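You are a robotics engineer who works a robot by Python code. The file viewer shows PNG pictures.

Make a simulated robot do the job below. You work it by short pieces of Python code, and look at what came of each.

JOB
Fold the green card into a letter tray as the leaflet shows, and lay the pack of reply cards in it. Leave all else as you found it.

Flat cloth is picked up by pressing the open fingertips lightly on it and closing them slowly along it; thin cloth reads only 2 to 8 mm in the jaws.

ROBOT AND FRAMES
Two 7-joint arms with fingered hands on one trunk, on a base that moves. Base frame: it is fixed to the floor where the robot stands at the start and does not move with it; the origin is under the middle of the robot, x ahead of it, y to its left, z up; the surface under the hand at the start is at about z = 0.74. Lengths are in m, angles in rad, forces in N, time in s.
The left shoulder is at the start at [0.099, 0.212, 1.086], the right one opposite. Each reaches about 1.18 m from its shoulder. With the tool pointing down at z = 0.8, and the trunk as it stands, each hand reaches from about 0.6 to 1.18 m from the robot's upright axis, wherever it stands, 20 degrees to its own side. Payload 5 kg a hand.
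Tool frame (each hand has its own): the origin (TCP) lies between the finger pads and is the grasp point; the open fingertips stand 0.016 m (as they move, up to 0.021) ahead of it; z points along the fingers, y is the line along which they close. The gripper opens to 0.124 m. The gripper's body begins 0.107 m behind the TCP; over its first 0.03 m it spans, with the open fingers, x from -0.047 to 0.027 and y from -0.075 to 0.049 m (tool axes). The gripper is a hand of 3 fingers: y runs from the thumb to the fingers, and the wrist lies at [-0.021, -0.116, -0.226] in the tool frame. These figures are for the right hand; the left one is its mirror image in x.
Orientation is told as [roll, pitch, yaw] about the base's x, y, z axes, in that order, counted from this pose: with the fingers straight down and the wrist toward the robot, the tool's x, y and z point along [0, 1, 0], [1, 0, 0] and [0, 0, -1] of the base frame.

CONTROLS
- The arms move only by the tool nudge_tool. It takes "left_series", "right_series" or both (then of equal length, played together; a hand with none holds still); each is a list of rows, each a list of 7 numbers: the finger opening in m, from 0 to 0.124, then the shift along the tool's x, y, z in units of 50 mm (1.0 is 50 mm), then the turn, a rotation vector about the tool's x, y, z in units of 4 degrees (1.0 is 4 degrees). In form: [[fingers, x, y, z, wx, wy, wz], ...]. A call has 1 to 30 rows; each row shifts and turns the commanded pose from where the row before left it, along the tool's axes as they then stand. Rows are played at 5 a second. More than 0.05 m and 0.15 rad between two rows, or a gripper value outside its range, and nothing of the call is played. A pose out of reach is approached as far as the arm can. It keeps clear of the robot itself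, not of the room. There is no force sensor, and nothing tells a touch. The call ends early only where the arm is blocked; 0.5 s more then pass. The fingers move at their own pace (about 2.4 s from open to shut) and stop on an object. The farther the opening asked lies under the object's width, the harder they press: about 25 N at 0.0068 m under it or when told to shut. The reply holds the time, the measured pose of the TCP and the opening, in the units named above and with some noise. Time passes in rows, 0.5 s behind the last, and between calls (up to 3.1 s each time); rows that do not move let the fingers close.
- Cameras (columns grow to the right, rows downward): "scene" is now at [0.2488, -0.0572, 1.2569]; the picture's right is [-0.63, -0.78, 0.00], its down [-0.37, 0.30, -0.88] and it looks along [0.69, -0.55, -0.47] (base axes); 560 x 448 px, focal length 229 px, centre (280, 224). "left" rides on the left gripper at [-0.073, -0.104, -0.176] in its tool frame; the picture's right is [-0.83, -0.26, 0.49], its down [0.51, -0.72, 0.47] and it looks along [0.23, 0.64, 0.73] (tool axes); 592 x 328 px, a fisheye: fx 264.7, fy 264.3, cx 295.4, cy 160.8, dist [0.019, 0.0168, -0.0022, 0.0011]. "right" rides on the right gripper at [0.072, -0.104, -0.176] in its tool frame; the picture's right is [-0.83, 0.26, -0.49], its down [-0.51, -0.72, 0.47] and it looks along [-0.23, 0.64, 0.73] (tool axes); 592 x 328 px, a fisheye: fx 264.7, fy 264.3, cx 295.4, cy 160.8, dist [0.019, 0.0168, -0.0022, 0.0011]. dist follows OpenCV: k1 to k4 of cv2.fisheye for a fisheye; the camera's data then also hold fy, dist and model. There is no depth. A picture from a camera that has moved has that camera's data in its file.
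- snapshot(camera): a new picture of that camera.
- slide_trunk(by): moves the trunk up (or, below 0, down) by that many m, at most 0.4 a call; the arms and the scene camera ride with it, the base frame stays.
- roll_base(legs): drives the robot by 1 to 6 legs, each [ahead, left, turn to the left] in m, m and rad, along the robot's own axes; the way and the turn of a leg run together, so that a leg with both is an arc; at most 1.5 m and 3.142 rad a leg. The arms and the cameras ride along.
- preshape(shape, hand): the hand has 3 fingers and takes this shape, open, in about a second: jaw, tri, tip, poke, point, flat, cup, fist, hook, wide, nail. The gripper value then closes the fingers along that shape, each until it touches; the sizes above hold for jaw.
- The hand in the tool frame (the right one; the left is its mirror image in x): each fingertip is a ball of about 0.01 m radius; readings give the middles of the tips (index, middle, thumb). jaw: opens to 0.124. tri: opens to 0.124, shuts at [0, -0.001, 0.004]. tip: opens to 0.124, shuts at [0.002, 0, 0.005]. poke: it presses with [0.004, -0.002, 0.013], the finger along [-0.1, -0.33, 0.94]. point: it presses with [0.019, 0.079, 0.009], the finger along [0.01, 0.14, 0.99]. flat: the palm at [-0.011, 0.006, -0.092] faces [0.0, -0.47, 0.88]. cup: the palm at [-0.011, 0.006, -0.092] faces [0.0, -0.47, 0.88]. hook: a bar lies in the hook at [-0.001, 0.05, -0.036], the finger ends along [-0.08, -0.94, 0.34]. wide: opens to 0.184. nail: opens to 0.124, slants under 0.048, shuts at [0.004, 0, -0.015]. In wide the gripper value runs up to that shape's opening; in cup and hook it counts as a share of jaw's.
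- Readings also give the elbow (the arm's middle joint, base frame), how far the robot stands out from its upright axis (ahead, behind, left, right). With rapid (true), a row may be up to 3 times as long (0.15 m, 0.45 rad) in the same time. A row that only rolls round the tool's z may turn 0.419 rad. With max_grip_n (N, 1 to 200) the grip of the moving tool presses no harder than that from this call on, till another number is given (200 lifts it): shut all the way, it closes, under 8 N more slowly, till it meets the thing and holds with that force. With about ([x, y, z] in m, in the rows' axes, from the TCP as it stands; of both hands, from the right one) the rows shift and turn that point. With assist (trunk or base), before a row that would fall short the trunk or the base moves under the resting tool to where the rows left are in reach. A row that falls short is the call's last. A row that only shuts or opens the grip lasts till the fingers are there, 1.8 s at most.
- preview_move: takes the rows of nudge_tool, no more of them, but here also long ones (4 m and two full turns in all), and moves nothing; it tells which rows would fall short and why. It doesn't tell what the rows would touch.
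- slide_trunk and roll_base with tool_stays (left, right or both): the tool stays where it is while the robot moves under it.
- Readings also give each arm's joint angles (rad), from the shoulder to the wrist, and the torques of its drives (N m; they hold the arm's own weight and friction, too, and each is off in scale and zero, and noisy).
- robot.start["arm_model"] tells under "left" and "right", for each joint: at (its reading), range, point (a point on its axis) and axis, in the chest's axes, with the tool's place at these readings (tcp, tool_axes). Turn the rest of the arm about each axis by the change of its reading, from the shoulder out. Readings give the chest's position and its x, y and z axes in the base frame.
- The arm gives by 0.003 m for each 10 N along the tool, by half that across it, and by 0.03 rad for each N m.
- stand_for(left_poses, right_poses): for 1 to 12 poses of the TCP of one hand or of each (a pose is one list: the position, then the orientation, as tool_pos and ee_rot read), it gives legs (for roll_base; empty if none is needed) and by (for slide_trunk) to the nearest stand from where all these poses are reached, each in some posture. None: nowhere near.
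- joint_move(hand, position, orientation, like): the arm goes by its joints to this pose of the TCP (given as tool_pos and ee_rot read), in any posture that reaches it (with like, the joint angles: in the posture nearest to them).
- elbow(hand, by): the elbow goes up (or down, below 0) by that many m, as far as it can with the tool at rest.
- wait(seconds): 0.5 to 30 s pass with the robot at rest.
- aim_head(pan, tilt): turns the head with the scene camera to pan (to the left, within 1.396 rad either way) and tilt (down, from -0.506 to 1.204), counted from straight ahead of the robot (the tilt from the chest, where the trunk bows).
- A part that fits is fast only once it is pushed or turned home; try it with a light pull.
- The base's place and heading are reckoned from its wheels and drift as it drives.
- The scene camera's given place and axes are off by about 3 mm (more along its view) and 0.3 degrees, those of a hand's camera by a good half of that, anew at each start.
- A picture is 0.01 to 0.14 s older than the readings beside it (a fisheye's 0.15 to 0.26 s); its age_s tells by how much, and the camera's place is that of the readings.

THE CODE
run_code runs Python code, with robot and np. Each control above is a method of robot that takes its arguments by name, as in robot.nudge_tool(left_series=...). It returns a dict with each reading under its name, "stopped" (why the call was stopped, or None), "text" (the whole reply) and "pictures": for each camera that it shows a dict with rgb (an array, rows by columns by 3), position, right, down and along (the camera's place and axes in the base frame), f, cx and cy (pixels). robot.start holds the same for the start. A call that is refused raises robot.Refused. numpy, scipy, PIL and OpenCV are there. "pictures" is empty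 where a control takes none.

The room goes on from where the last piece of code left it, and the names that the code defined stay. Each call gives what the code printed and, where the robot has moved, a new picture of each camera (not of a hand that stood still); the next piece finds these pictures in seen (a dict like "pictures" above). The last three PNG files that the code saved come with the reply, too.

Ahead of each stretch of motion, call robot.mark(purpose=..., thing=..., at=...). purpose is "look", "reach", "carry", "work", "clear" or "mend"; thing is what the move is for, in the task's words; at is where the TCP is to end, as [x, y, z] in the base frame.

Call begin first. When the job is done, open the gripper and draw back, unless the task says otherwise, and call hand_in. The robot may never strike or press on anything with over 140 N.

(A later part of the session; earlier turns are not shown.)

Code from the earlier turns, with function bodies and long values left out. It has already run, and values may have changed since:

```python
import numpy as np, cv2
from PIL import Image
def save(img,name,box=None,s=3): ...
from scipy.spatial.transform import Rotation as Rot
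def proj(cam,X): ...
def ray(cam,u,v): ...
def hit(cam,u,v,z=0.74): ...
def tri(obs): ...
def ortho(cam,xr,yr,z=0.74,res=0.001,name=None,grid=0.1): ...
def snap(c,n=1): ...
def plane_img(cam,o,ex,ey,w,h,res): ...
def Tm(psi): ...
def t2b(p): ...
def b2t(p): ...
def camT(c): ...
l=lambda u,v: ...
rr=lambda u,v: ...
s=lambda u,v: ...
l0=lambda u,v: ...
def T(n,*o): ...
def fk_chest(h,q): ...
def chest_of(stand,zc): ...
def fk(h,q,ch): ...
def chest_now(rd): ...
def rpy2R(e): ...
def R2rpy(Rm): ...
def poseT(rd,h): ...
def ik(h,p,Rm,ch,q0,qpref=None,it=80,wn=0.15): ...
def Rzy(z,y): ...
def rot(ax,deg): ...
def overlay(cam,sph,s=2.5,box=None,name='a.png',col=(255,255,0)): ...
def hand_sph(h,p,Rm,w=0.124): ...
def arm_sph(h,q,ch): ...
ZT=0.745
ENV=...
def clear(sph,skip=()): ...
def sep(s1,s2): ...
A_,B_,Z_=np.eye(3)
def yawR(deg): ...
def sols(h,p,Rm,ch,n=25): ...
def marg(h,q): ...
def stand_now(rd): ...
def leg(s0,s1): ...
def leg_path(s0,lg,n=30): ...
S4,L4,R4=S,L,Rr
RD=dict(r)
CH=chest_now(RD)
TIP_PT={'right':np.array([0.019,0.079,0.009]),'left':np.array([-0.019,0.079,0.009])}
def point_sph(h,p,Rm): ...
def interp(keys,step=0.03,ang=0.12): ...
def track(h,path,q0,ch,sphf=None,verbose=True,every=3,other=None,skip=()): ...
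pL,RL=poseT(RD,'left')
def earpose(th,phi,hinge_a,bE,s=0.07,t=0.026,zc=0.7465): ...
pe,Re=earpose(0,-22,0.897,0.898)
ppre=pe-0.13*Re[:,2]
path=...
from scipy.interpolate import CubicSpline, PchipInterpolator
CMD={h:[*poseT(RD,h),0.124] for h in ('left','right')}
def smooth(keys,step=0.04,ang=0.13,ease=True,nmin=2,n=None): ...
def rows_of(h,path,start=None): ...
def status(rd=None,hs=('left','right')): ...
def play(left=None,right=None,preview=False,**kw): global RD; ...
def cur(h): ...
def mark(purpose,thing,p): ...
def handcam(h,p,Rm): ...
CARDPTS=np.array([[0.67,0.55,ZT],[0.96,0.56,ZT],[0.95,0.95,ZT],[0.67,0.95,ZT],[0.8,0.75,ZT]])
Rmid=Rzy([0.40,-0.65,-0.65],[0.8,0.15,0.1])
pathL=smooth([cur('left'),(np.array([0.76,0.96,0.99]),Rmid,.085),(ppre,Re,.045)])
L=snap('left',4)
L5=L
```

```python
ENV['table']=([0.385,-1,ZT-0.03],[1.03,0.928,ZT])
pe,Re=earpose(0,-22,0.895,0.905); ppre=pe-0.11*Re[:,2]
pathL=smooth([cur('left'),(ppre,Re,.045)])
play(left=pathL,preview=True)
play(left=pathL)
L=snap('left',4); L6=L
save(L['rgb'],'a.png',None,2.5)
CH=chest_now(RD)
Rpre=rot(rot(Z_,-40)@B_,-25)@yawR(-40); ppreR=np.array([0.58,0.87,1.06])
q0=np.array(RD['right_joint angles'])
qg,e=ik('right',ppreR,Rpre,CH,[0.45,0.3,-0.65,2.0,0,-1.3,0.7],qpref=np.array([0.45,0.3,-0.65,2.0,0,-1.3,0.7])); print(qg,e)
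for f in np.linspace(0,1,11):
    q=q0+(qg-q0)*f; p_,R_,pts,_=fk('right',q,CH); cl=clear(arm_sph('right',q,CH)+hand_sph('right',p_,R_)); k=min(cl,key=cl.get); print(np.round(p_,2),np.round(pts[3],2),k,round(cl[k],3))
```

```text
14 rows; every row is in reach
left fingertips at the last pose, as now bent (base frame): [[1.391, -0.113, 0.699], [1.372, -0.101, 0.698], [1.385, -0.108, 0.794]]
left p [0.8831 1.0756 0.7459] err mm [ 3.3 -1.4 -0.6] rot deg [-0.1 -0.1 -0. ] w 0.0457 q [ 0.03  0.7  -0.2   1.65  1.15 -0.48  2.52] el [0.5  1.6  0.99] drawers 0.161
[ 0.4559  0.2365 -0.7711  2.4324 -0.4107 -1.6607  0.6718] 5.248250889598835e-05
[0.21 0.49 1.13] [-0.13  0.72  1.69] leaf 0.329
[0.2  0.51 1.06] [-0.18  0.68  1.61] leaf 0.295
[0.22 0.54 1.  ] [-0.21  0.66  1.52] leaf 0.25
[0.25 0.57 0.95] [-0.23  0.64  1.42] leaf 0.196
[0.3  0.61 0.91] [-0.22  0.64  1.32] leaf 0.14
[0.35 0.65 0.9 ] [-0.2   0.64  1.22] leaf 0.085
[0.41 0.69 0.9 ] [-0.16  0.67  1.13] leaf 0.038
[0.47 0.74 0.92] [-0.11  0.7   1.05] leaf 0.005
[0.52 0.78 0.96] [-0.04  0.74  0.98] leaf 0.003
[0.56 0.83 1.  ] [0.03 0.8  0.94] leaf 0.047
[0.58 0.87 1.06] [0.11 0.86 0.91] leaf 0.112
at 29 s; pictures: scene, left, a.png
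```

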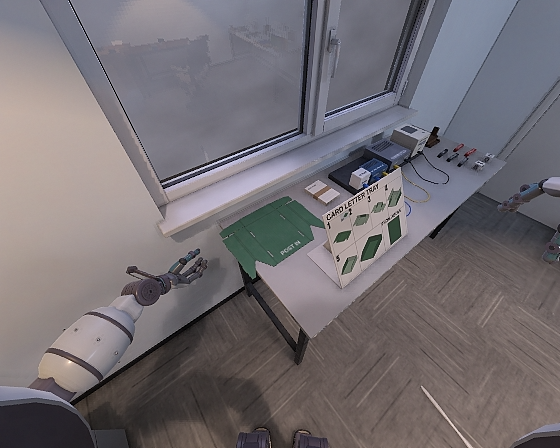

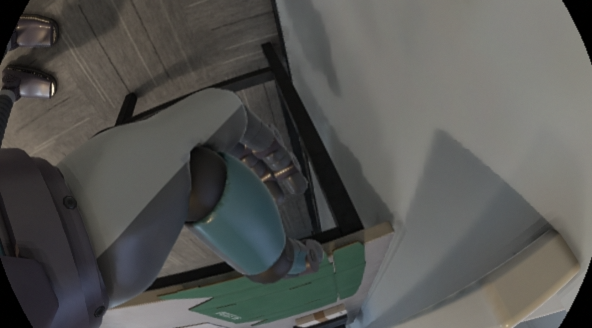

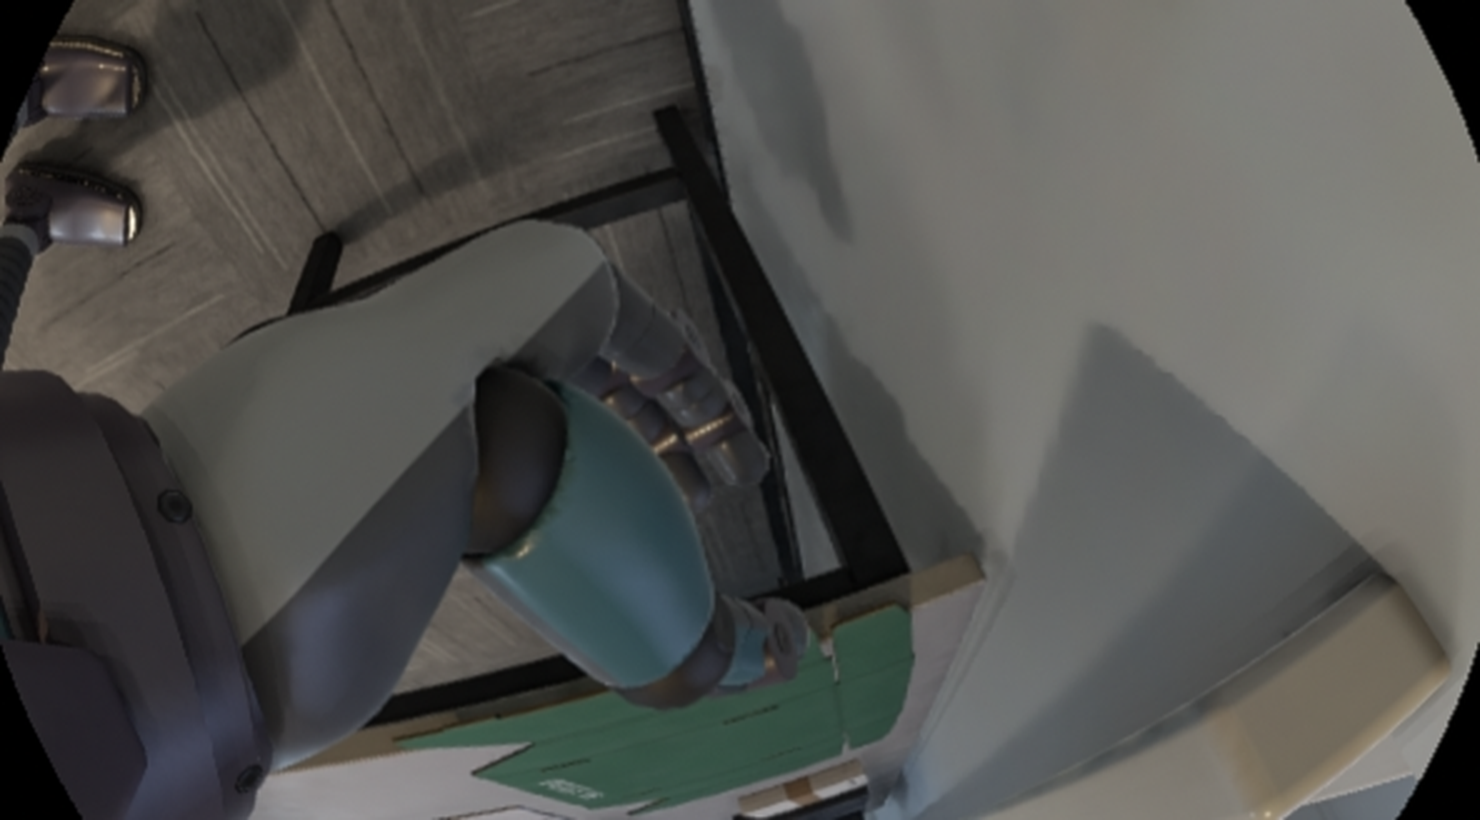

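```python
Rh=yawR(-40); tip0=np.array([0.733,0.748,0.7565]); ph=tip0-Rh@TIP_PT['right']
Rv=rot(rot(Z_,-40)@B_,-15)@yawR(-40)
pathR=smooth([(*cur('right')[:2],0.124),(np.array([0.44,0.80,1.09]),Rv,.124),(np.array([0.61,0.85,0.97]),Rv,.124),(ph+[0,0,0.06],Rh,.124)])
x=play(right=pathR,preview=True); print(x.keys())
# self-motion of the right arm where it stands
q=q0.copy(); pR,RR=poseT(RD,'right')
for i in range(14):
    qp=q+0.25*(np.array([0.45,0.3,-0.65,2.0,0,-1.3,0.7])-q)
    q,e=ik('right',pR,RR,CH,q,qpref=qp,wn=0.3); print(np.round(q,2),round(e,4),np.round(fk('right',q,CH)[2][3],2))
```

```text
22 rows; right hand would fall short: row 5, 6, 7, 8, 9, 10, 11, 12 (row 5: joint 4 at its end (1 is at the shoulder); short by 0.022 m and 0.017 rad; another posture of the arm reaches the last pose; with assist the robot looks for a place from which the rows are in reach)
right fingertips at the last pose, as now bent (base frame): [[1.024, -0.163, 0.822], [0.999, -0.162, 0.821], [1.027, -0.02, 0.824]]
dict_keys(['stopped', 'text', 'right hand would fall short', 'right fingertips at the last pose, as now bent (base frame)', 'pictures'])
[ 0.14  2.36 -0.59  2.21  1.03 -0.11  1.18] 0.0 [-0.13  0.72  1.69]
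[ 0.15  2.35 -0.59  2.21  1.06 -0.12  1.14] 0.0 [-0.14  0.72  1.68]
[ 0.16  2.34 -0.58  2.21  1.1  -0.13  1.1 ] 0.0 [-0.14  0.72  1.68]
[ 0.18  2.32 -0.58  2.21  1.17 -0.15  1.02] 0.0 [-0.15  0.72  1.67]
[ 0.36  2.15 -0.61  2.21  1.34 -0.36  0.75] 0.0 [-0.22  0.71  1.61]
[ 0.56  2.02 -0.69  2.21  1.35 -0.53  0.66] 0.0001 [-0.26  0.71  1.55]
[ 0.7   1.96 -0.76  2.21  1.34 -0.62  0.62] 0.0001 [-0.28  0.71  1.51]
[ 0.79  1.93 -0.81  2.21  1.33 -0.67  0.6 ] 0.0001 [-0.28  0.71  1.49]
[ 0.84  1.91 -0.85  2.21  1.33 -0.69  0.59] 0.0001 [-0.29  0.71  1.48]
[ 0.87  1.9  -0.87  2.21  1.33 -0.71  0.59] 0.0001 [-0.29  0.71  1.48]
[ 0.9   1.9  -0.89  2.21  1.33 -0.72  0.58] 0.0001 [-0.29  0.71  1.47]
[ 0.91  1.89 -0.9   2.21  1.33 -0.72  0.58] 0.0001 [-0.29  0.71  1.47]
[ 0.92  1.89 -0.9   2.21  1.33 -0.73  0.58] 0.0001 [-0.29  0.71  1.47]
[ 0.92  1.89 -0.91  2.21  1.33 -0.73  0.58] 0.0001 [-0.29  0.71  1.47]
at 29 s; pictures: scene
```

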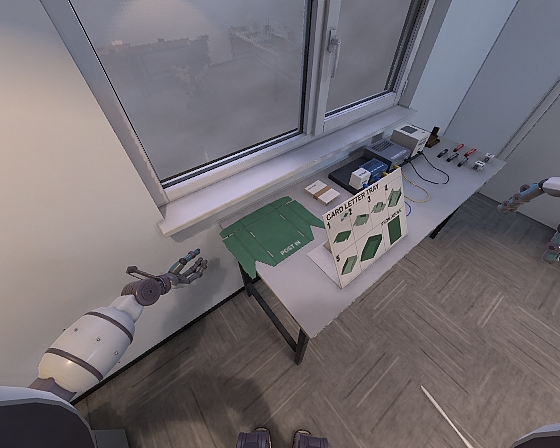

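```python
import io,contextlib
for keys in ([(np.array([0.33,0.72,0.97]),Rh),(np.array([0.52,0.87,0.89]),Rh)],[(np.array([0.34,0.70,0.93]),Rv),(np.array([0.52,0.86,0.87]),Rh)]):
    pathR=smooth([(*cur('right')[:2],0.124)]+[(p_,R_,.124) for p_,R_ in keys]+[(ph+[0,0,0.05],Rh,.124)])
    x=play(right=pathR,preview=True)
    print([round(min(clear(point_sph('right',p_,R_)).values()),3) for p_,R_,_ in pathR])
    worst=[]
    for p_,R_,_ in pathR[4::3]:
        so=sols('right',p_,R_,CH,12); worst.append(round(min([min(clear(arm_sph('right',q,CH)).values()) for q in so]+[9]),3))
    print(worst)
```

```text
21 rows; right hand would fall short: row 7, 8, 9, 10, 11 (row 7: joint 4 at its end (1 is at the shoulder); short by 0.009 m and 0.0 rad; another posture of the arm reaches the last pose; with assist the robot looks for a place from which the rows are in reach)
right fingertips at the last pose, as now bent (base frame): [[1.024, -0.163, 0.812], [0.999, -0.162, 0.811], [1.028, -0.02, 0.814]]
[np.float64(0.314), np.float64(0.299), np.float64(0.279), np.float64(0.257), np.float64(0.233), np.float64(0.208), np.float64(0.183), np.float64(0.156), np.float64(0.129), np.float64(0.102), np.float64(0.078), np.float64(0.066), np.float64(0.07), np.float64(0.087), np.float64(0.099), np.float64(0.096), np.float64(0.091), np.float64(0.088), np.float64(0.075), np.float64(0.064), np.float64(0.059)]
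[np.float64(0.423), 9, 9, np.float64(0.242), np.float64(0.163), np.float64(0.084)]
21 rows; every row is in reach
right fingertips at the last pose, as now bent (base frame): [[1.023, -0.163, 0.812], [0.998, -0.162, 0.811], [1.027, -0.02, 0.814]]
[np.float64(0.313), np.float64(0.297), np.float64(0.274), np.float64(0.25), np.float64(0.226), np.float64(0.2), np.float64(0.175), np.float64(0.149), np.float64(0.123), np.float64(0.095), np.float64(0.068), np.float64(0.047), np.float64(0.048), np.float64(0.068), np.float64(0.088), np.float64(0.087), np.float64(0.085), np.float64(0.084), np.float64(0.072), np.float64(0.063), np.float64(0.059)]
[np.float64(0.199), 9, np.float64(0.266), np.float64(0.248), np.float64(0.183), np.float64(0.083)]
at 29 s; pictures: scene
```

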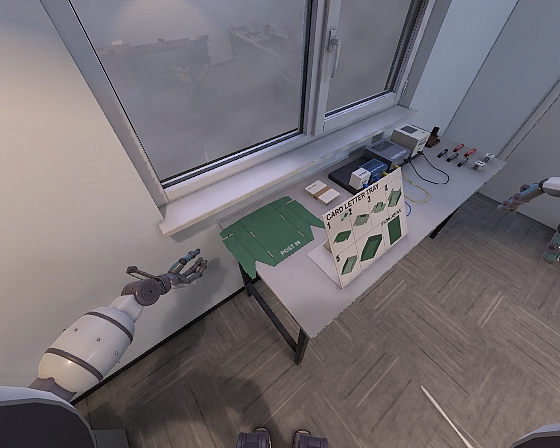

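```python
mark("reach","green card's base (hold it down)",ph)
RD=robot.preshape(shape='point',hand='right'); print(RD['right_grip_width'],RD['right_fingertips'])
keys=[(np.array([0.335,0.71,0.92]),Rv),(np.array([0.515,0.875,0.865]),Rh)]
pathR=smooth([(*cur('right')[:2],0.124)]+[(p_,R_,.124) for p_,R_ in keys]+[(ph+[0,0,0.03],Rh,.124)])
with contextlib.redirect_stdout(io.StringIO()) as f: x=play(right=pathR,preview=True)
print(f.getvalue())
if 'every row is in reach' in x['text']:
    play(right=pathR); print(RD['right_fingertips'],RD['right_joint torques'])
    Rr=snap('right',4); R5=Rr; S=snap('scene',3)
    save(Rr['rgb'],'a.png',None,2.5); save(S['rgb'],'b.png',(120,130,420,370),4.5)
    ortho(camT(Rr),(0.6,1.05),(0.45,1.02),z=ZT,res=0.0004,name='c.png',grid=0.05)
```

```text
0.0 [[0.0186, 0.0833, -0.0019], [-0.0139, -0.0089, -0.0637], [0.024, 0.0412, -0.0328]]
22 rows; every row is in reach
right fingertips at the last pose, as now bent (base frame): [[1.033, -0.176, 0.798], [1.008, -0.08, 0.859], [1.042, -0.133, 0.829]]

right p [0.6595 0.7839 0.7962] err mm [-0.8 -0.3  0.7] rot deg [-0.1 -0.1 -0.3] w 0.0 q [ 0.76  0.46 -1.05  1.79  0.15 -1.36  1.07] el [0.13 0.72 1.  ] leaf 0.077
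[[0.019, 0.0765, -0.0006], [-0.0144, -0.0088, -0.0695], [0.0227, 0.0366, -0.0322]] [31.02, 2.42, 14.08, 12.03, -1.01, 0.78, 0.4]
at 35 s; pictures: scene, right, left, a.png, b.png, c.png
```

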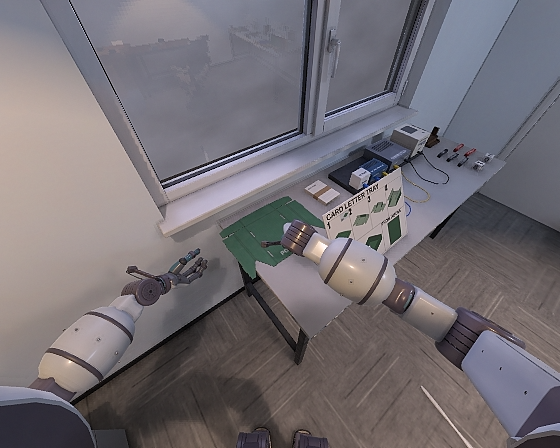

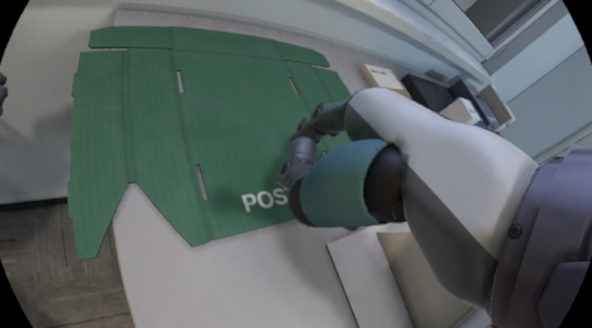

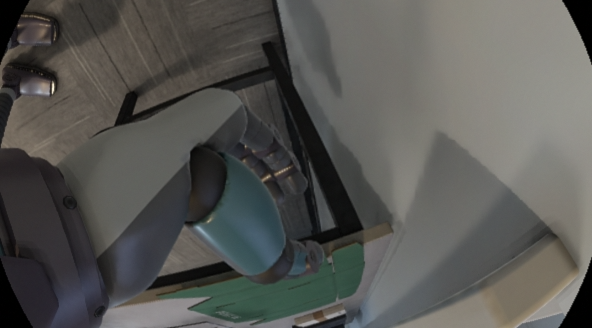

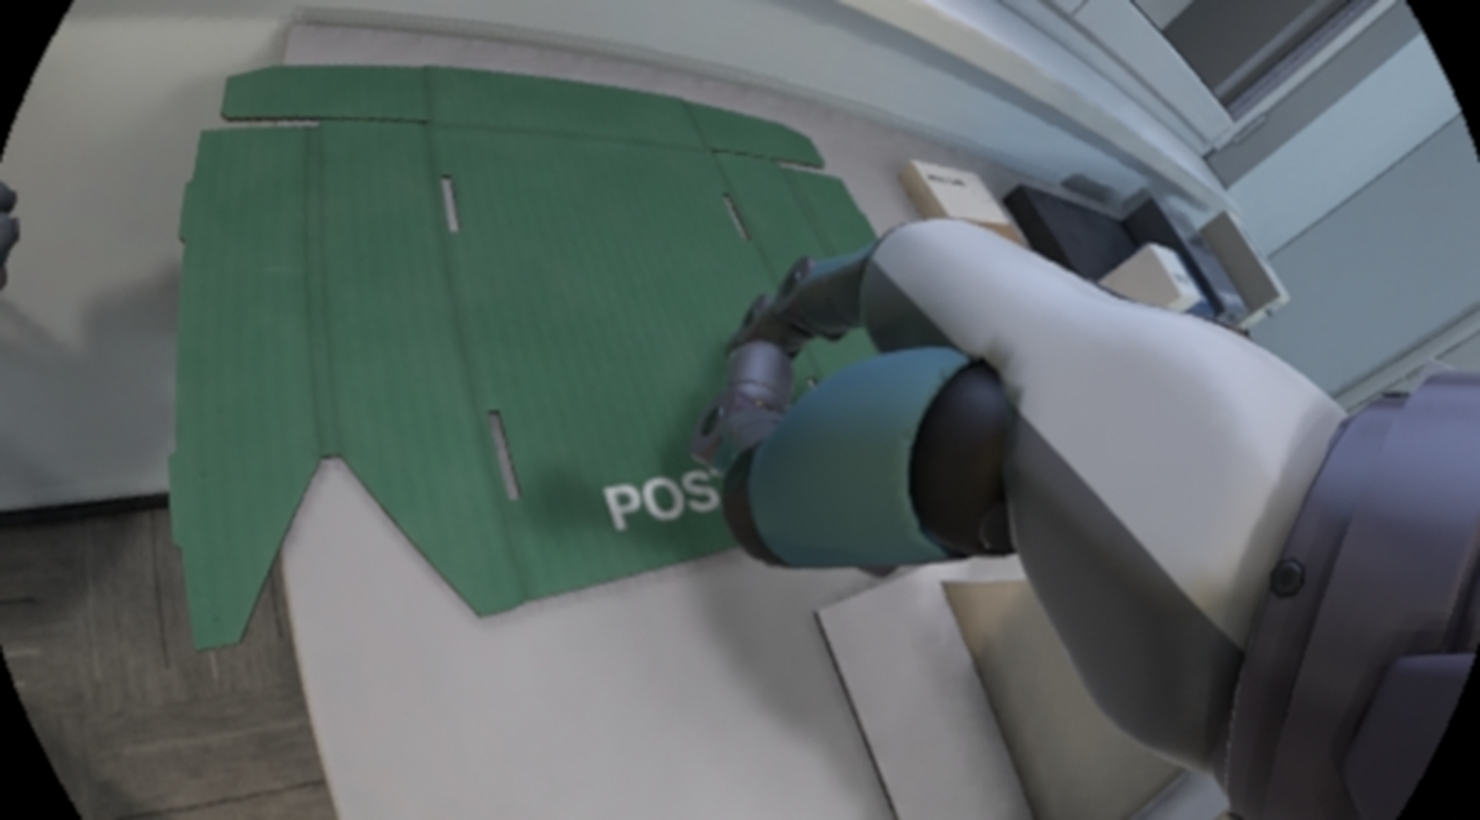

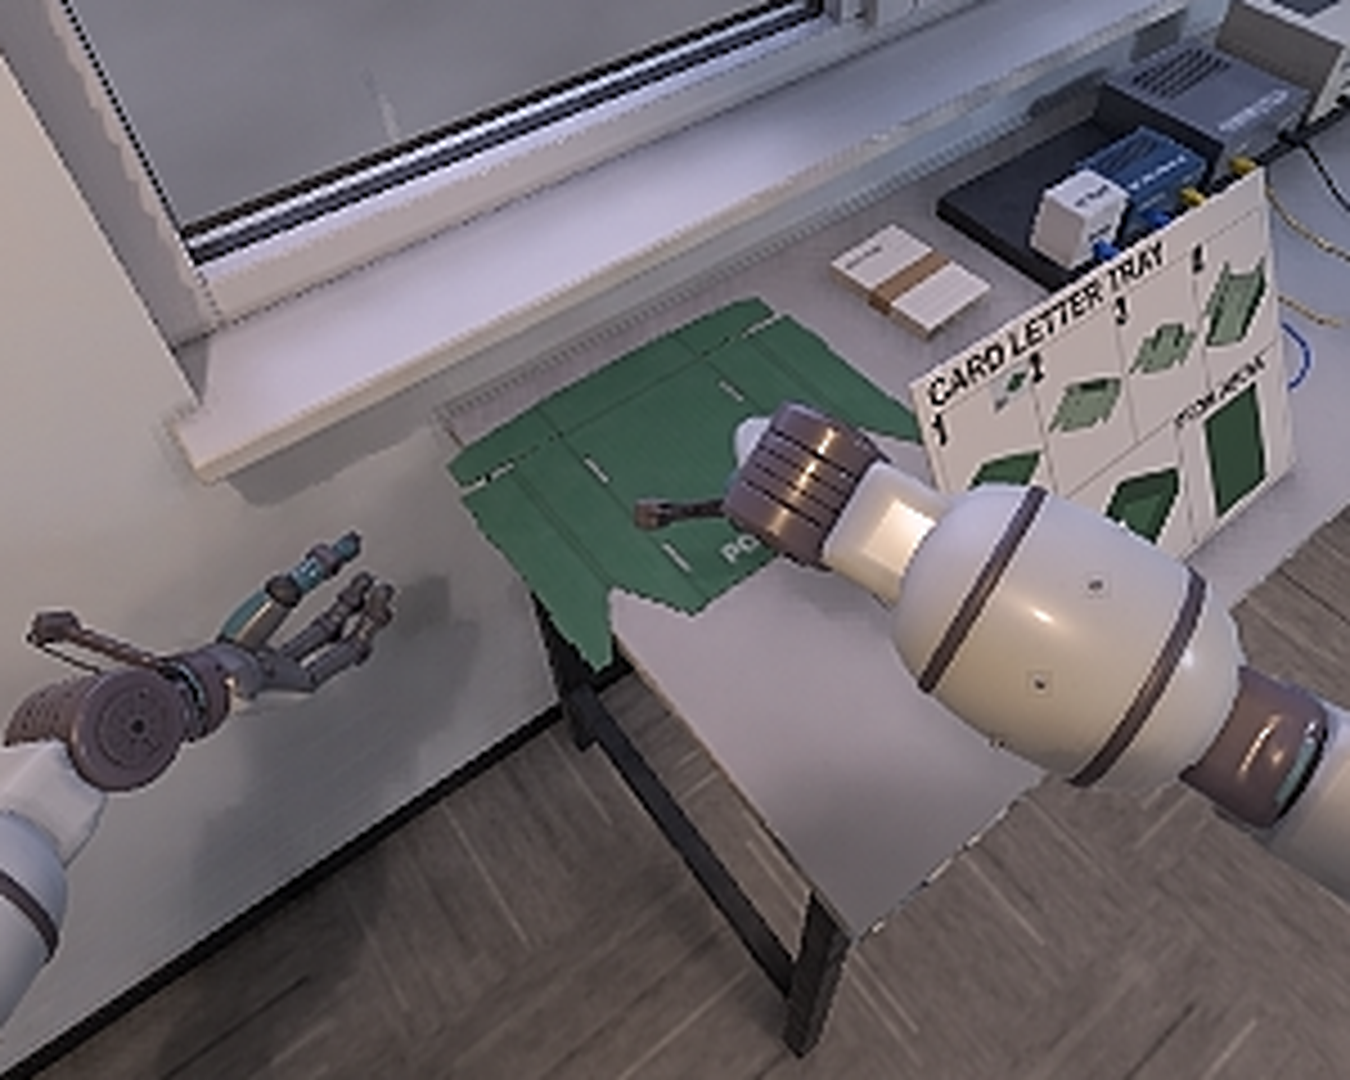

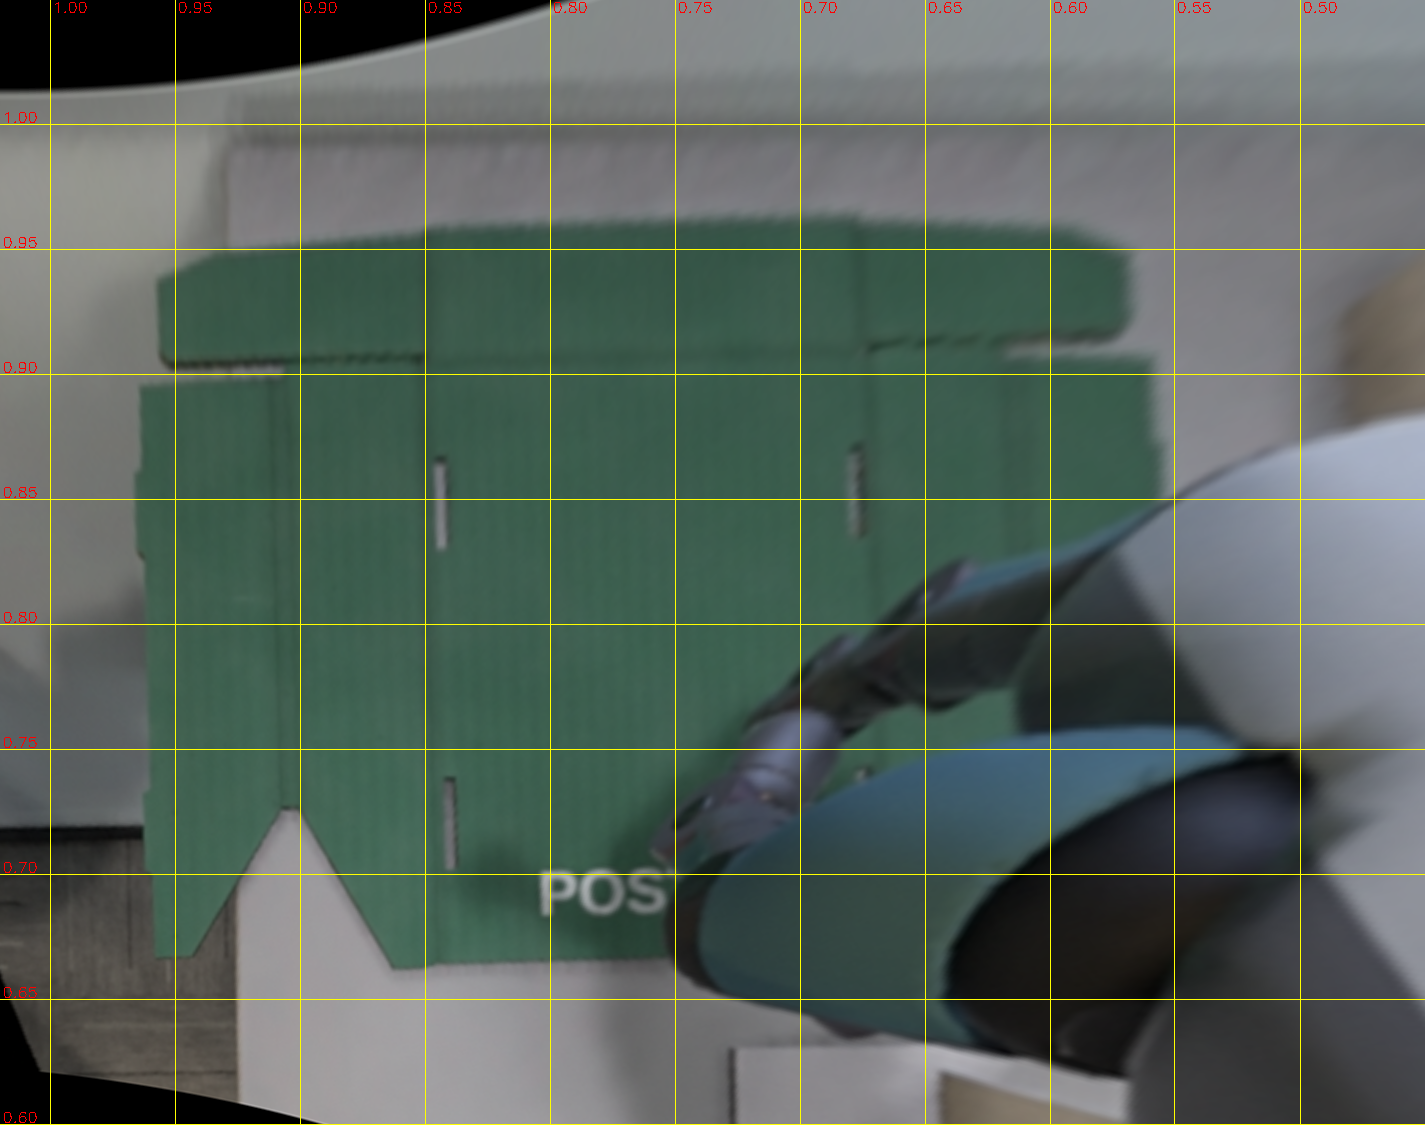

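```python
from scipy.optimize import least_squares
def o2pix(cam,c,r_,top=1.05,left=1.02,res=0.0004,z=ZT):
    return proj(cam,np.array([top-r_*res,left-c*res,z]))
R5T,L5T,L6T,S4T,L4T=camT(R5),camT(L5),camT(L6),camT(S4),camT(L4)
obs={ # name: list of (cam, uv)
 'LRs1':[(R5T,o2pix(R5T,440,457)),(L5T,o2pix(L5T,449,450))],
 'LRs2':[(R5T,o2pix(R5T,441,549)),(L5T,o2pix(L5T,450,546))],
 'RRs1':[(R5T,o2pix(R5T,855,443)),(L5T,o2pix(L5T,873,437))],
 'RRs2':[(R5T,o2pix(R5T,857,538)),(L5T,o2pix(L5T,875,531))],
 'Rflapback':[(R5T,o2pix(R5T,1153,356)),(L5T,o2pix(L5T,1181,346))],
 'Leartop':[(R5T,o2pix(R5T,157,279)),(L5T,o2pix(L5T,162,276)),(L6T,np.array([897,604])/2.5-.5)],
 'Learlow':[(R5T,o2pix(R5T,160,362)),(L5T,o2pix(L5T,166,358)),(L6T,np.array([833,629])/2.5-.5)],
 'Lnotch':[(R5T,o2pix(R5T,290,807)),(L6T,np.array([529,744])/2.5-.5)],
 'Lwallfront':[(R5T,o2pix(R5T,392,968)),(L6T,np.array([472,773])/2.5-.5)],
}
for k,v in obs.items():
    X,e=tri([(c,*uv) for c,uv in v]); print(k,X,np.array(e).tolist())
print(R5T['position'],L5T['position'],L6T['position'])
save(L6['rgb'],'a.png',(130,210,420,328),5)
```

```text
LRs1 [0.8678 0.8429 0.7463] [[1.0, -1.1], [-0.9, 0.4]]
LRs2 [0.8289 0.8434 0.7483] [[0.8, -1.0], [-0.8, 0.4]]
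RRs1 [0.8729 0.6765 0.7469] [[1.4, -0.8], [-1.2, 0.2]]
RRs2 [0.8364 0.674  0.7454] [[1.5, -0.8], [-1.3, 0.2]]
Rflapback [0.9111 0.5517 0.7441] [[1.6, -0.5], [-1.3, -0.1]]
Leartop [0.9446 0.956  0.742 ] [[1.6, -1.0], [-0.5, -1.6], [-2.8, -0.4]]
Learlow [0.9108 0.9545 0.7426] [[1.9, -1.4], [-0.5, -1.5], [-2.9, -0.5]]
Lnotch [0.7296 0.903  0.7439] [[0.8, -2.1], [-1.3, -0.3]]
Lwallfront [0.6662 0.8608 0.7433] [[1.4, -3.9], [-2.1, -0.4]]
[0.6267 0.9079 0.9712] [0.6696 1.0571 1.1   ] [0.8842 1.2662 0.8492]
at 35 s; pictures: a.png
```

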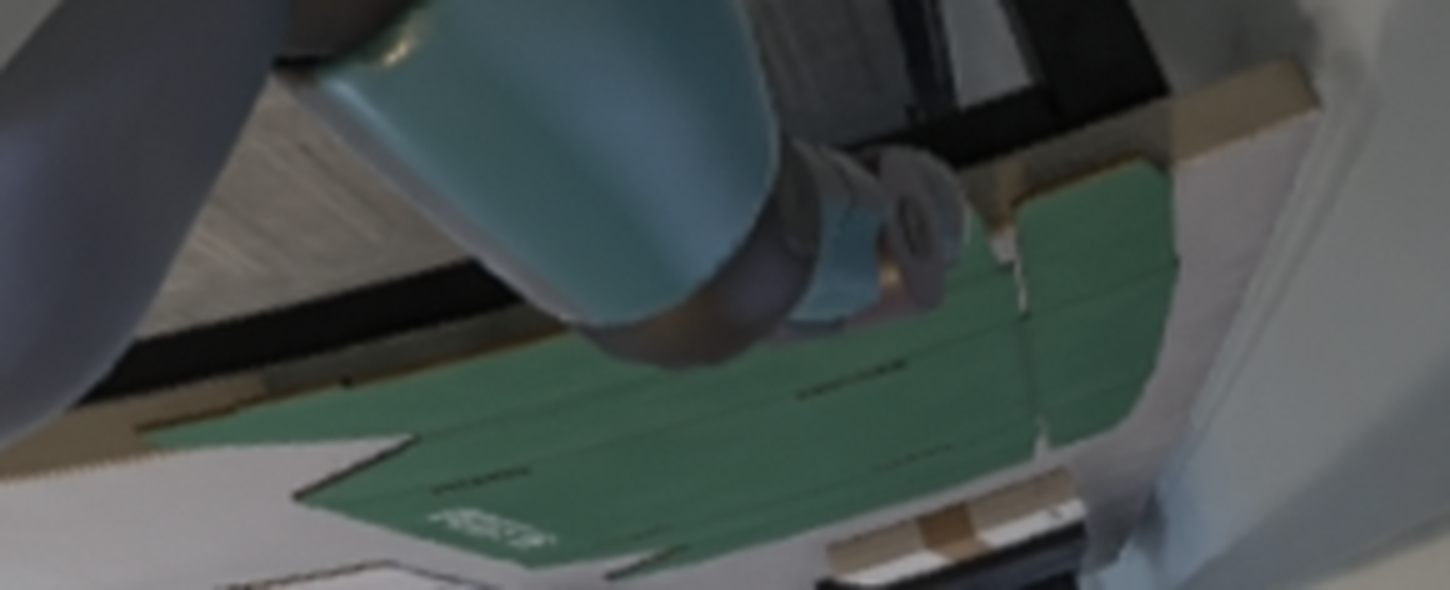

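```python
p=CMD['right'][0].copy(); tq0=np.array(RD['right_joint torques'])
path=[(np.array([p[0],p[1],z]),Rh,.124) for z in (0.788,0.775,0.764,0.757,0.753,0.751)]
play(right=path); print(RD['right_fingertips'],np.array(RD['right_joint torques'])-tq0)
def meas(h,n=3):
    o=[]
    for i in range(n):
        x=robot.snapshot(camera=h)
        if h+'_tool_pos' in x: o.append(poseT(x,h)[0])
    return np.mean(o,0) if o else x.keys()
print(meas('right'))
```

```text
right p [0.6622 0.7842 0.7521] err mm [ 1.9 -0.   1.1] rot deg [-0.1 -0.2 -0.3] w 0.0 q [ 0.73  0.44 -1.06  1.71  0.11 -1.28  1.08] el [0.13 0.73 0.99] leaf 0.064
[[0.019, 0.0765, -0.0006], [-0.0144, -0.0088, -0.0695], [0.0227, 0.0366, -0.0322]] [-1.33 -0.97 -1.06  0.82  0.07 -0.04  0.02]
dict_keys(['stopped', 'text', 'taken', 'pictures'])
at 37 s; pictures: scene, right, left
```

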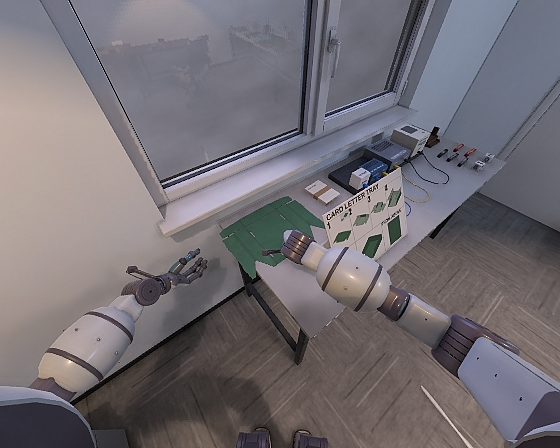

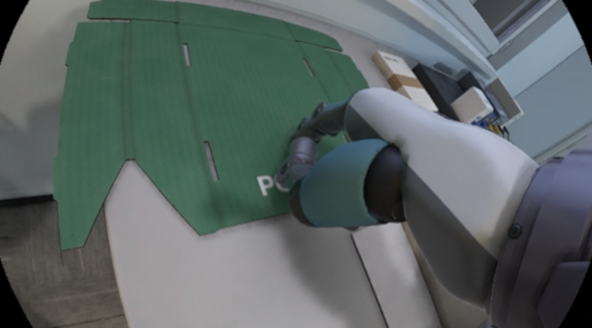

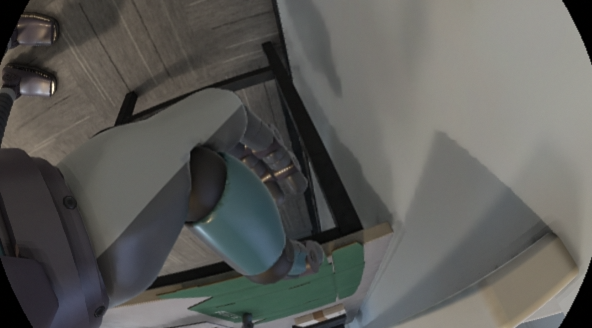

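```python
def jac_pt(h,rd,loc):
    p_,R_,pts,axs=fk(h,rd[h+'_joint angles'],chest_now(rd)); x=p_+R_@loc
    return np.cross(axs,x-pts)  # 7x3, tau = -J F (F on the hand)
RDfree=RD; tq0=np.array(RD['right_joint torques'])
print(jac_pt('right',RD,TIP_PT['right']).T)
path=[(np.array([p[0],p[1],z]),Rh,.124) for z in (0.749,0.747)]
play(right=path); print(RD['right_fingertips'],np.array(RD['right_joint torques'])-tq0)
```

```text
[[ 0.475  -0.4812  0.1698  0.1746 -0.0655  0.2413  0.0152]
 [-0.3962 -0.7548 -0.4776  0.4273  0.2302  0.1474 -0.0317]
 [ 0.6978 -0.1922  0.3991  0.4584 -0.1436  0.1204  0.0244]]
right p [0.6607 0.7834 0.7497] err mm [ 0.5 -0.8  2.7] rot deg [-0.4 -0.6 -0.2] w 0.0 q [ 0.73  0.44 -1.07  1.71  0.1  -1.26  1.1 ] el [0.13 0.73 0.99] leaf 0.066
[[0.019, 0.0777, -0.0003], [-0.0144, -0.0088, -0.0695], [0.0227, 0.0366, -0.0322]] [-2.17  1.16 -0.82 -2.25  0.43 -0.29 -0.07]
at 38 s; pictures: scene
```

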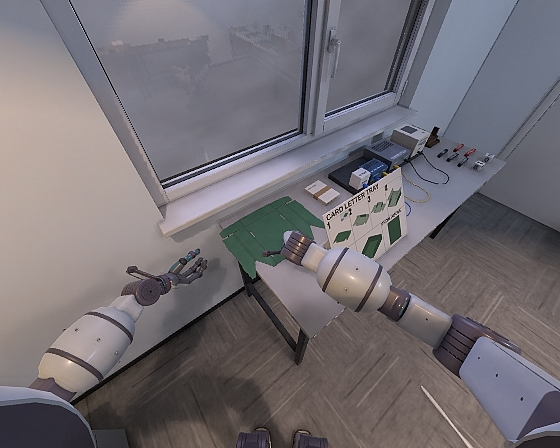

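```python
ZT=0.740; ZC=0.7415
ENV['table']=([0.385,-1,ZT-0.03],[1.03,0.928,ZT])
p0_=np.array([p[0],p[1],0.744]); p1_=p0_+[-0.012,0.058,0]
mark("work","green card (slide it to overhang the table's end)",p1_)
path=[(p0_,Rh,.124)]+smooth([(p0_,Rh,.124),(p1_,Rh,.124)],step=0.011)
play(right=path); print(RD['right_fingertips'],np.array(RD['right_joint torques'])-tq0)
Rr=snap('right',4); L=snap('left',4)
ortho(camT(Rr),(0.6,1.05),(0.52,1.09),z=ZC,res=0.0004,name='a.png',grid=0.05)
save(L['rgb'],'b.png',None,2.5)
```

```text
right p [0.65   0.8392 0.7488] err mm [ 1.8 -3.   4.8] rot deg [-0.9 -1.2 -0.5] w 0.0 q [ 0.68  0.41 -1.09  1.78  0.01 -1.33  1.15] el [0.12 0.75 0.97] leaf 0.102
[[0.0196, 0.0771, 0.0], [-0.0144, -0.0088, -0.0695], [0.0227, 0.0366, -0.0322]] [-7.73 -1.37 -5.4  -2.06  1.93 -0.81 -0.4 ]
at 40 s; pictures: scene, right, a.png, b.png
```

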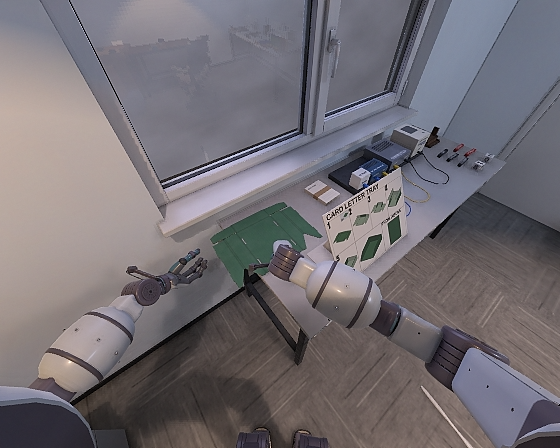

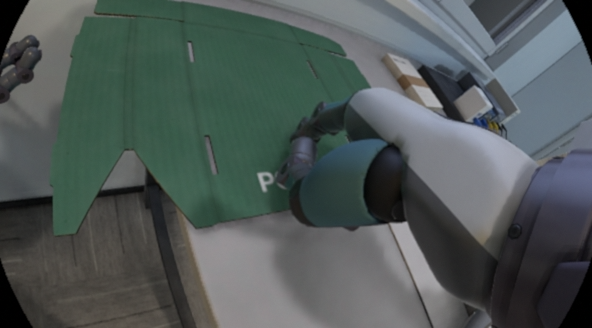

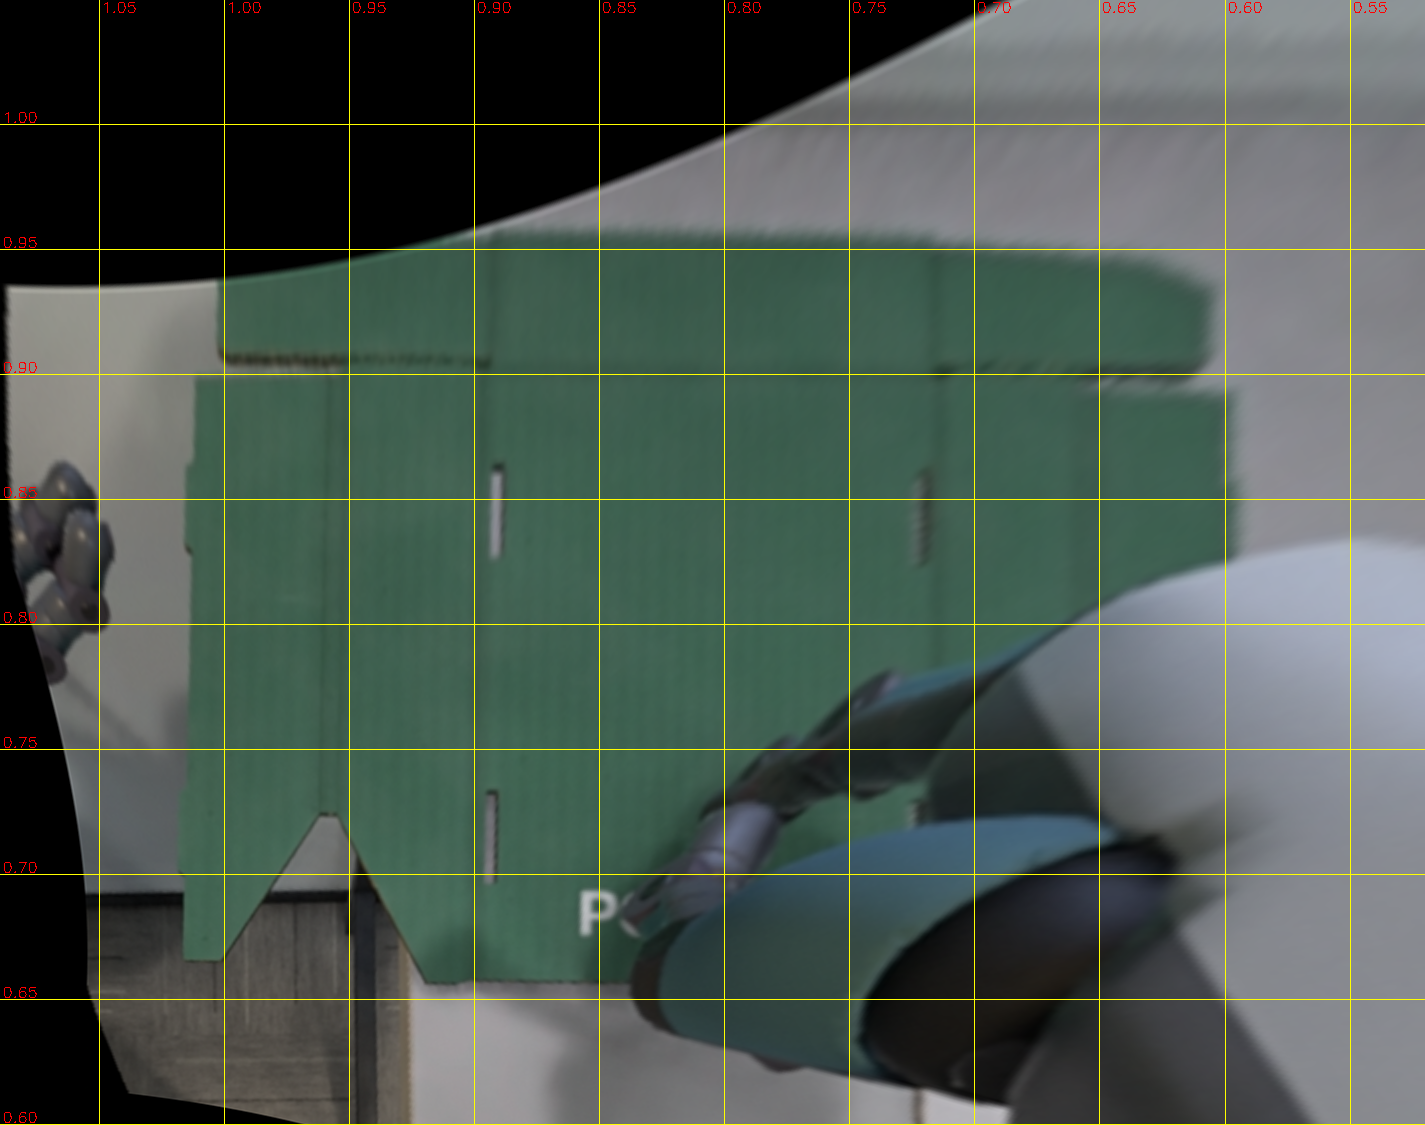

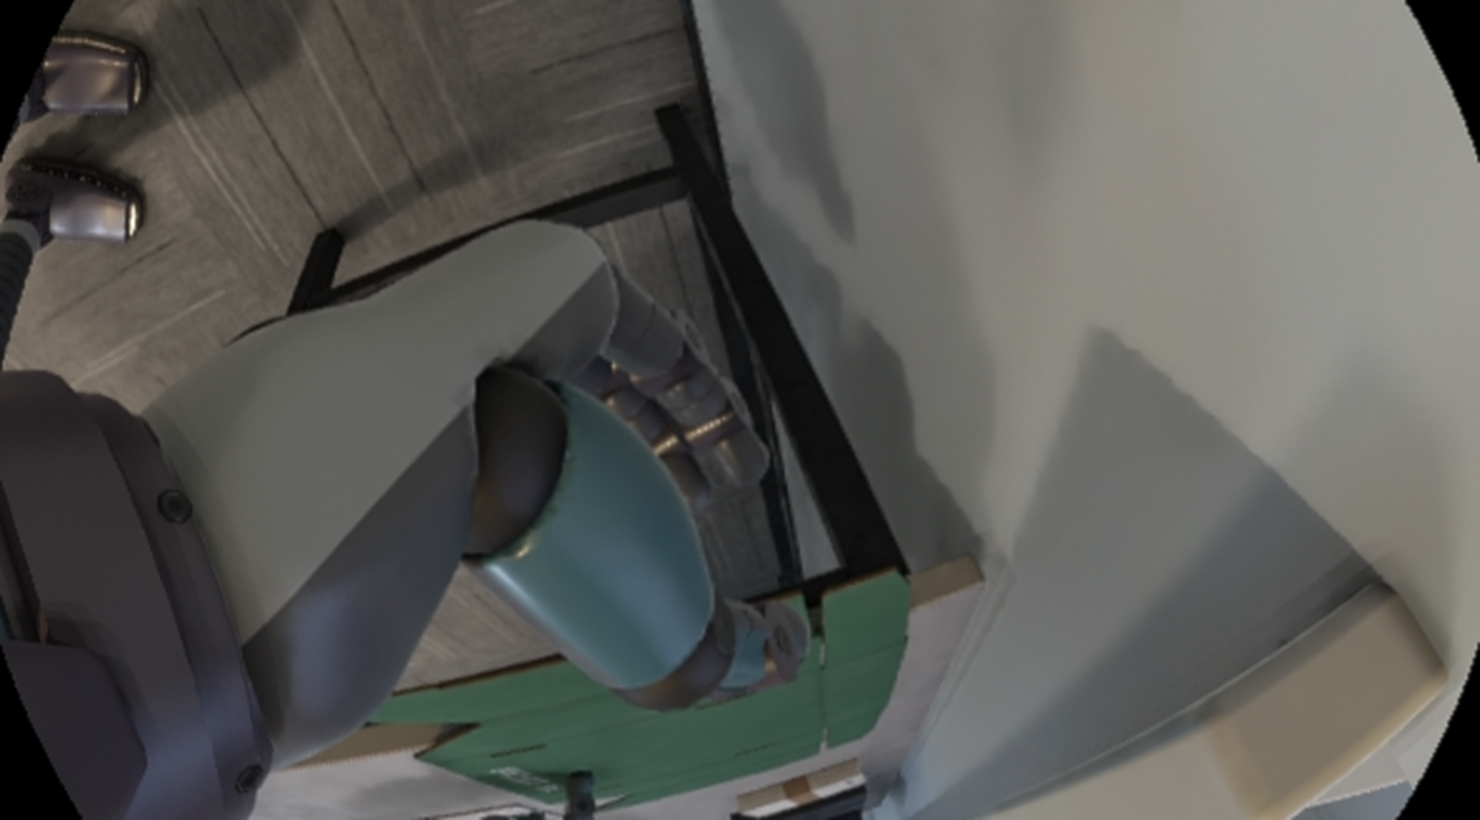

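```python
def snap(c,n=4):
    cs=[robot.snapshot(camera=c)['pictures'][c] for i in range(n)]
    cam=dict(cs[-1]); cam['rgb']=np.clip(np.mean([x['rgb'].astype(float) for x in cs],0),0,255).astype(np.uint8)
    for k in ('position','right','down','along'): cam[k]=np.mean([x[k] for x in cs],0)
    return camT(cam)
D=dict(W=0.090,Lb=0.246,H=0.0575,strip=0.007,F=0.0545,Hb=0.053,We=0.0885,Le=0.110,tab=0.003)
def card_geo(pose,ang,D=D):
    # pose: a,b,yaw(deg)[,z]; ang: back, earL, earR, wallL, wallR, flapL, flapR (deg)
    W,Lb,H,st,F,Hb,We,Le,tab=[D[k] for k in ('W','Lb','H','strip','F','Hb','We','Le','tab')]
    G={}; G['base']=np.array([[0,W,0],[0,-W,0],[-Lb,-W,0],[-Lb,W,0]])
    th=np.radians(ang[0]); tv=np.array([np.cos(th),0,np.sin(th)]); n=np.array([-np.sin(th),0,np.cos(th)])
    G['back']=np.array([We*B_,We*B_+Hb*tv,-We*B_+Hb*tv,-We*B_])
    for s_,nm,i in ((1,'L',0),(-1,'R',1)):
        e=np.radians(ang[1+i]); sv=s_*B_*np.cos(e)+n*np.sin(e); o=s_*We*B_
        G['ear'+nm]=np.array([o+u*sv+v*tv for u,v in [(0,0.002),(Le,0.002),(Le,0.036),(Le-0.024,0.047),(0,0.051)]])
        w=np.radians(ang[3+i]); wv=s_*B_*np.cos(w)+Z_*np.sin(w); o=s_*W*B_
        G['wall'+nm]=np.array([o+u*A_+v*wv for u,v in [(0,0),(0,H),(-0.178,H),(-Lb,0.022),(-Lb,0)]])
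        f1=w+np.radians(ang[5+i])/2; v1=s_*B_*np.cos(f1)+Z_*np.sin(f1); o=o+H*wv
        G['strip'+nm]=np.array([o,o+st*v1,o+st*v1-0.178*A_,o-0.178*A_])
        f2=w+np.radians(ang[5+i]); v2=s_*B_*np.cos(f2)+Z_*np.sin(f2); o=o+st*v1
        G['flap'+nm]=np.array([o+u*A_+v*v2 for u,v in [(-0.004,0),(-0.004,F),(-0.039,F),(-0.039,F+tab),(-0.074,F+tab),(-0.074,F),(-0.171,F),(-0.171,F+tab),(-0.205,F+tab),(-0.205,F),(-0.238,F),(-0.238,0.039),(-0.178,0)]])
        for j,(u0,u1) in enumerate([(-0.038,-0.076),(-0.169,-0.207)]):
            G['slot%s%d'%(nm,j)]=np.array([[u0,s_*0.0825,0],[u0,s_*0.0875,0],[u1,s_*0.0875,0],[u1,s_*0.0825,0]])
    Rz=Tm(np.radians(pose[2])); o=np.array([pose[0],pose[1],ZC if len(pose)<4 else pose[3]])
    return {k:v@Rz.T+o for k,v in G.items()}
def show(cam,G=None,name='a.png',s=2.5,box=None,pts=None,gain=1.0):
    img=np.clip(cam['rgb'].astype(float)*gain,0,255).astype(np.uint8)
    im=np.array(Image.fromarray(img).resize((int(img.shape[1]*s),int(img.shape[0]*s)),Image.LANCZOS))
    if G:
        for k,v in G.items():
            v=np.vstack([v,v[:1]]); dense=np.vstack([np.linspace(v[i],v[i+1],12) for i in range(len(v)-1)])
            uv=proj(cam,dense)
            if uv.min()<-3000: continue
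            cv2.polylines(im,[((uv+.5)*s*16).astype(np.int32)],False,(255,60,255) if 'ear' in k else (255,255,0) if 'flap' not in k else (255,120,0),1,cv2.LINE_AA,4)
    if pts is not None:
        for x in pts:
            u,v=(proj(cam,x)+.5)*s; cv2.circle(im,(int(u),int(v)),3,(255,0,0),-1)
    if box: im=im[int(box[1]*s):int(box[3]*s),int(box[0]*s):int(box[2]*s)]
    Image.fromarray(im).save(name)
def look(n=4):
    global S,L,Rr
    S,L,Rr=snap('scene',n),snap('left',n),snap('right',n)
look(6)
CP=[0.9015,0.803,-0.8]; ANG=[0]*7
G=card_geo(CP,ANG)
show(Rr,G,'a.png',s=3.5,box=(0,0,420,270)); show(L,G,'b.png',s=5,box=(130,200,420,328),gain=1.4); show(S,G,'c.png',s=9,box=(180,185,340,300))
```

```text
at 40 s; pictures: a.png, b.png, c.png
```

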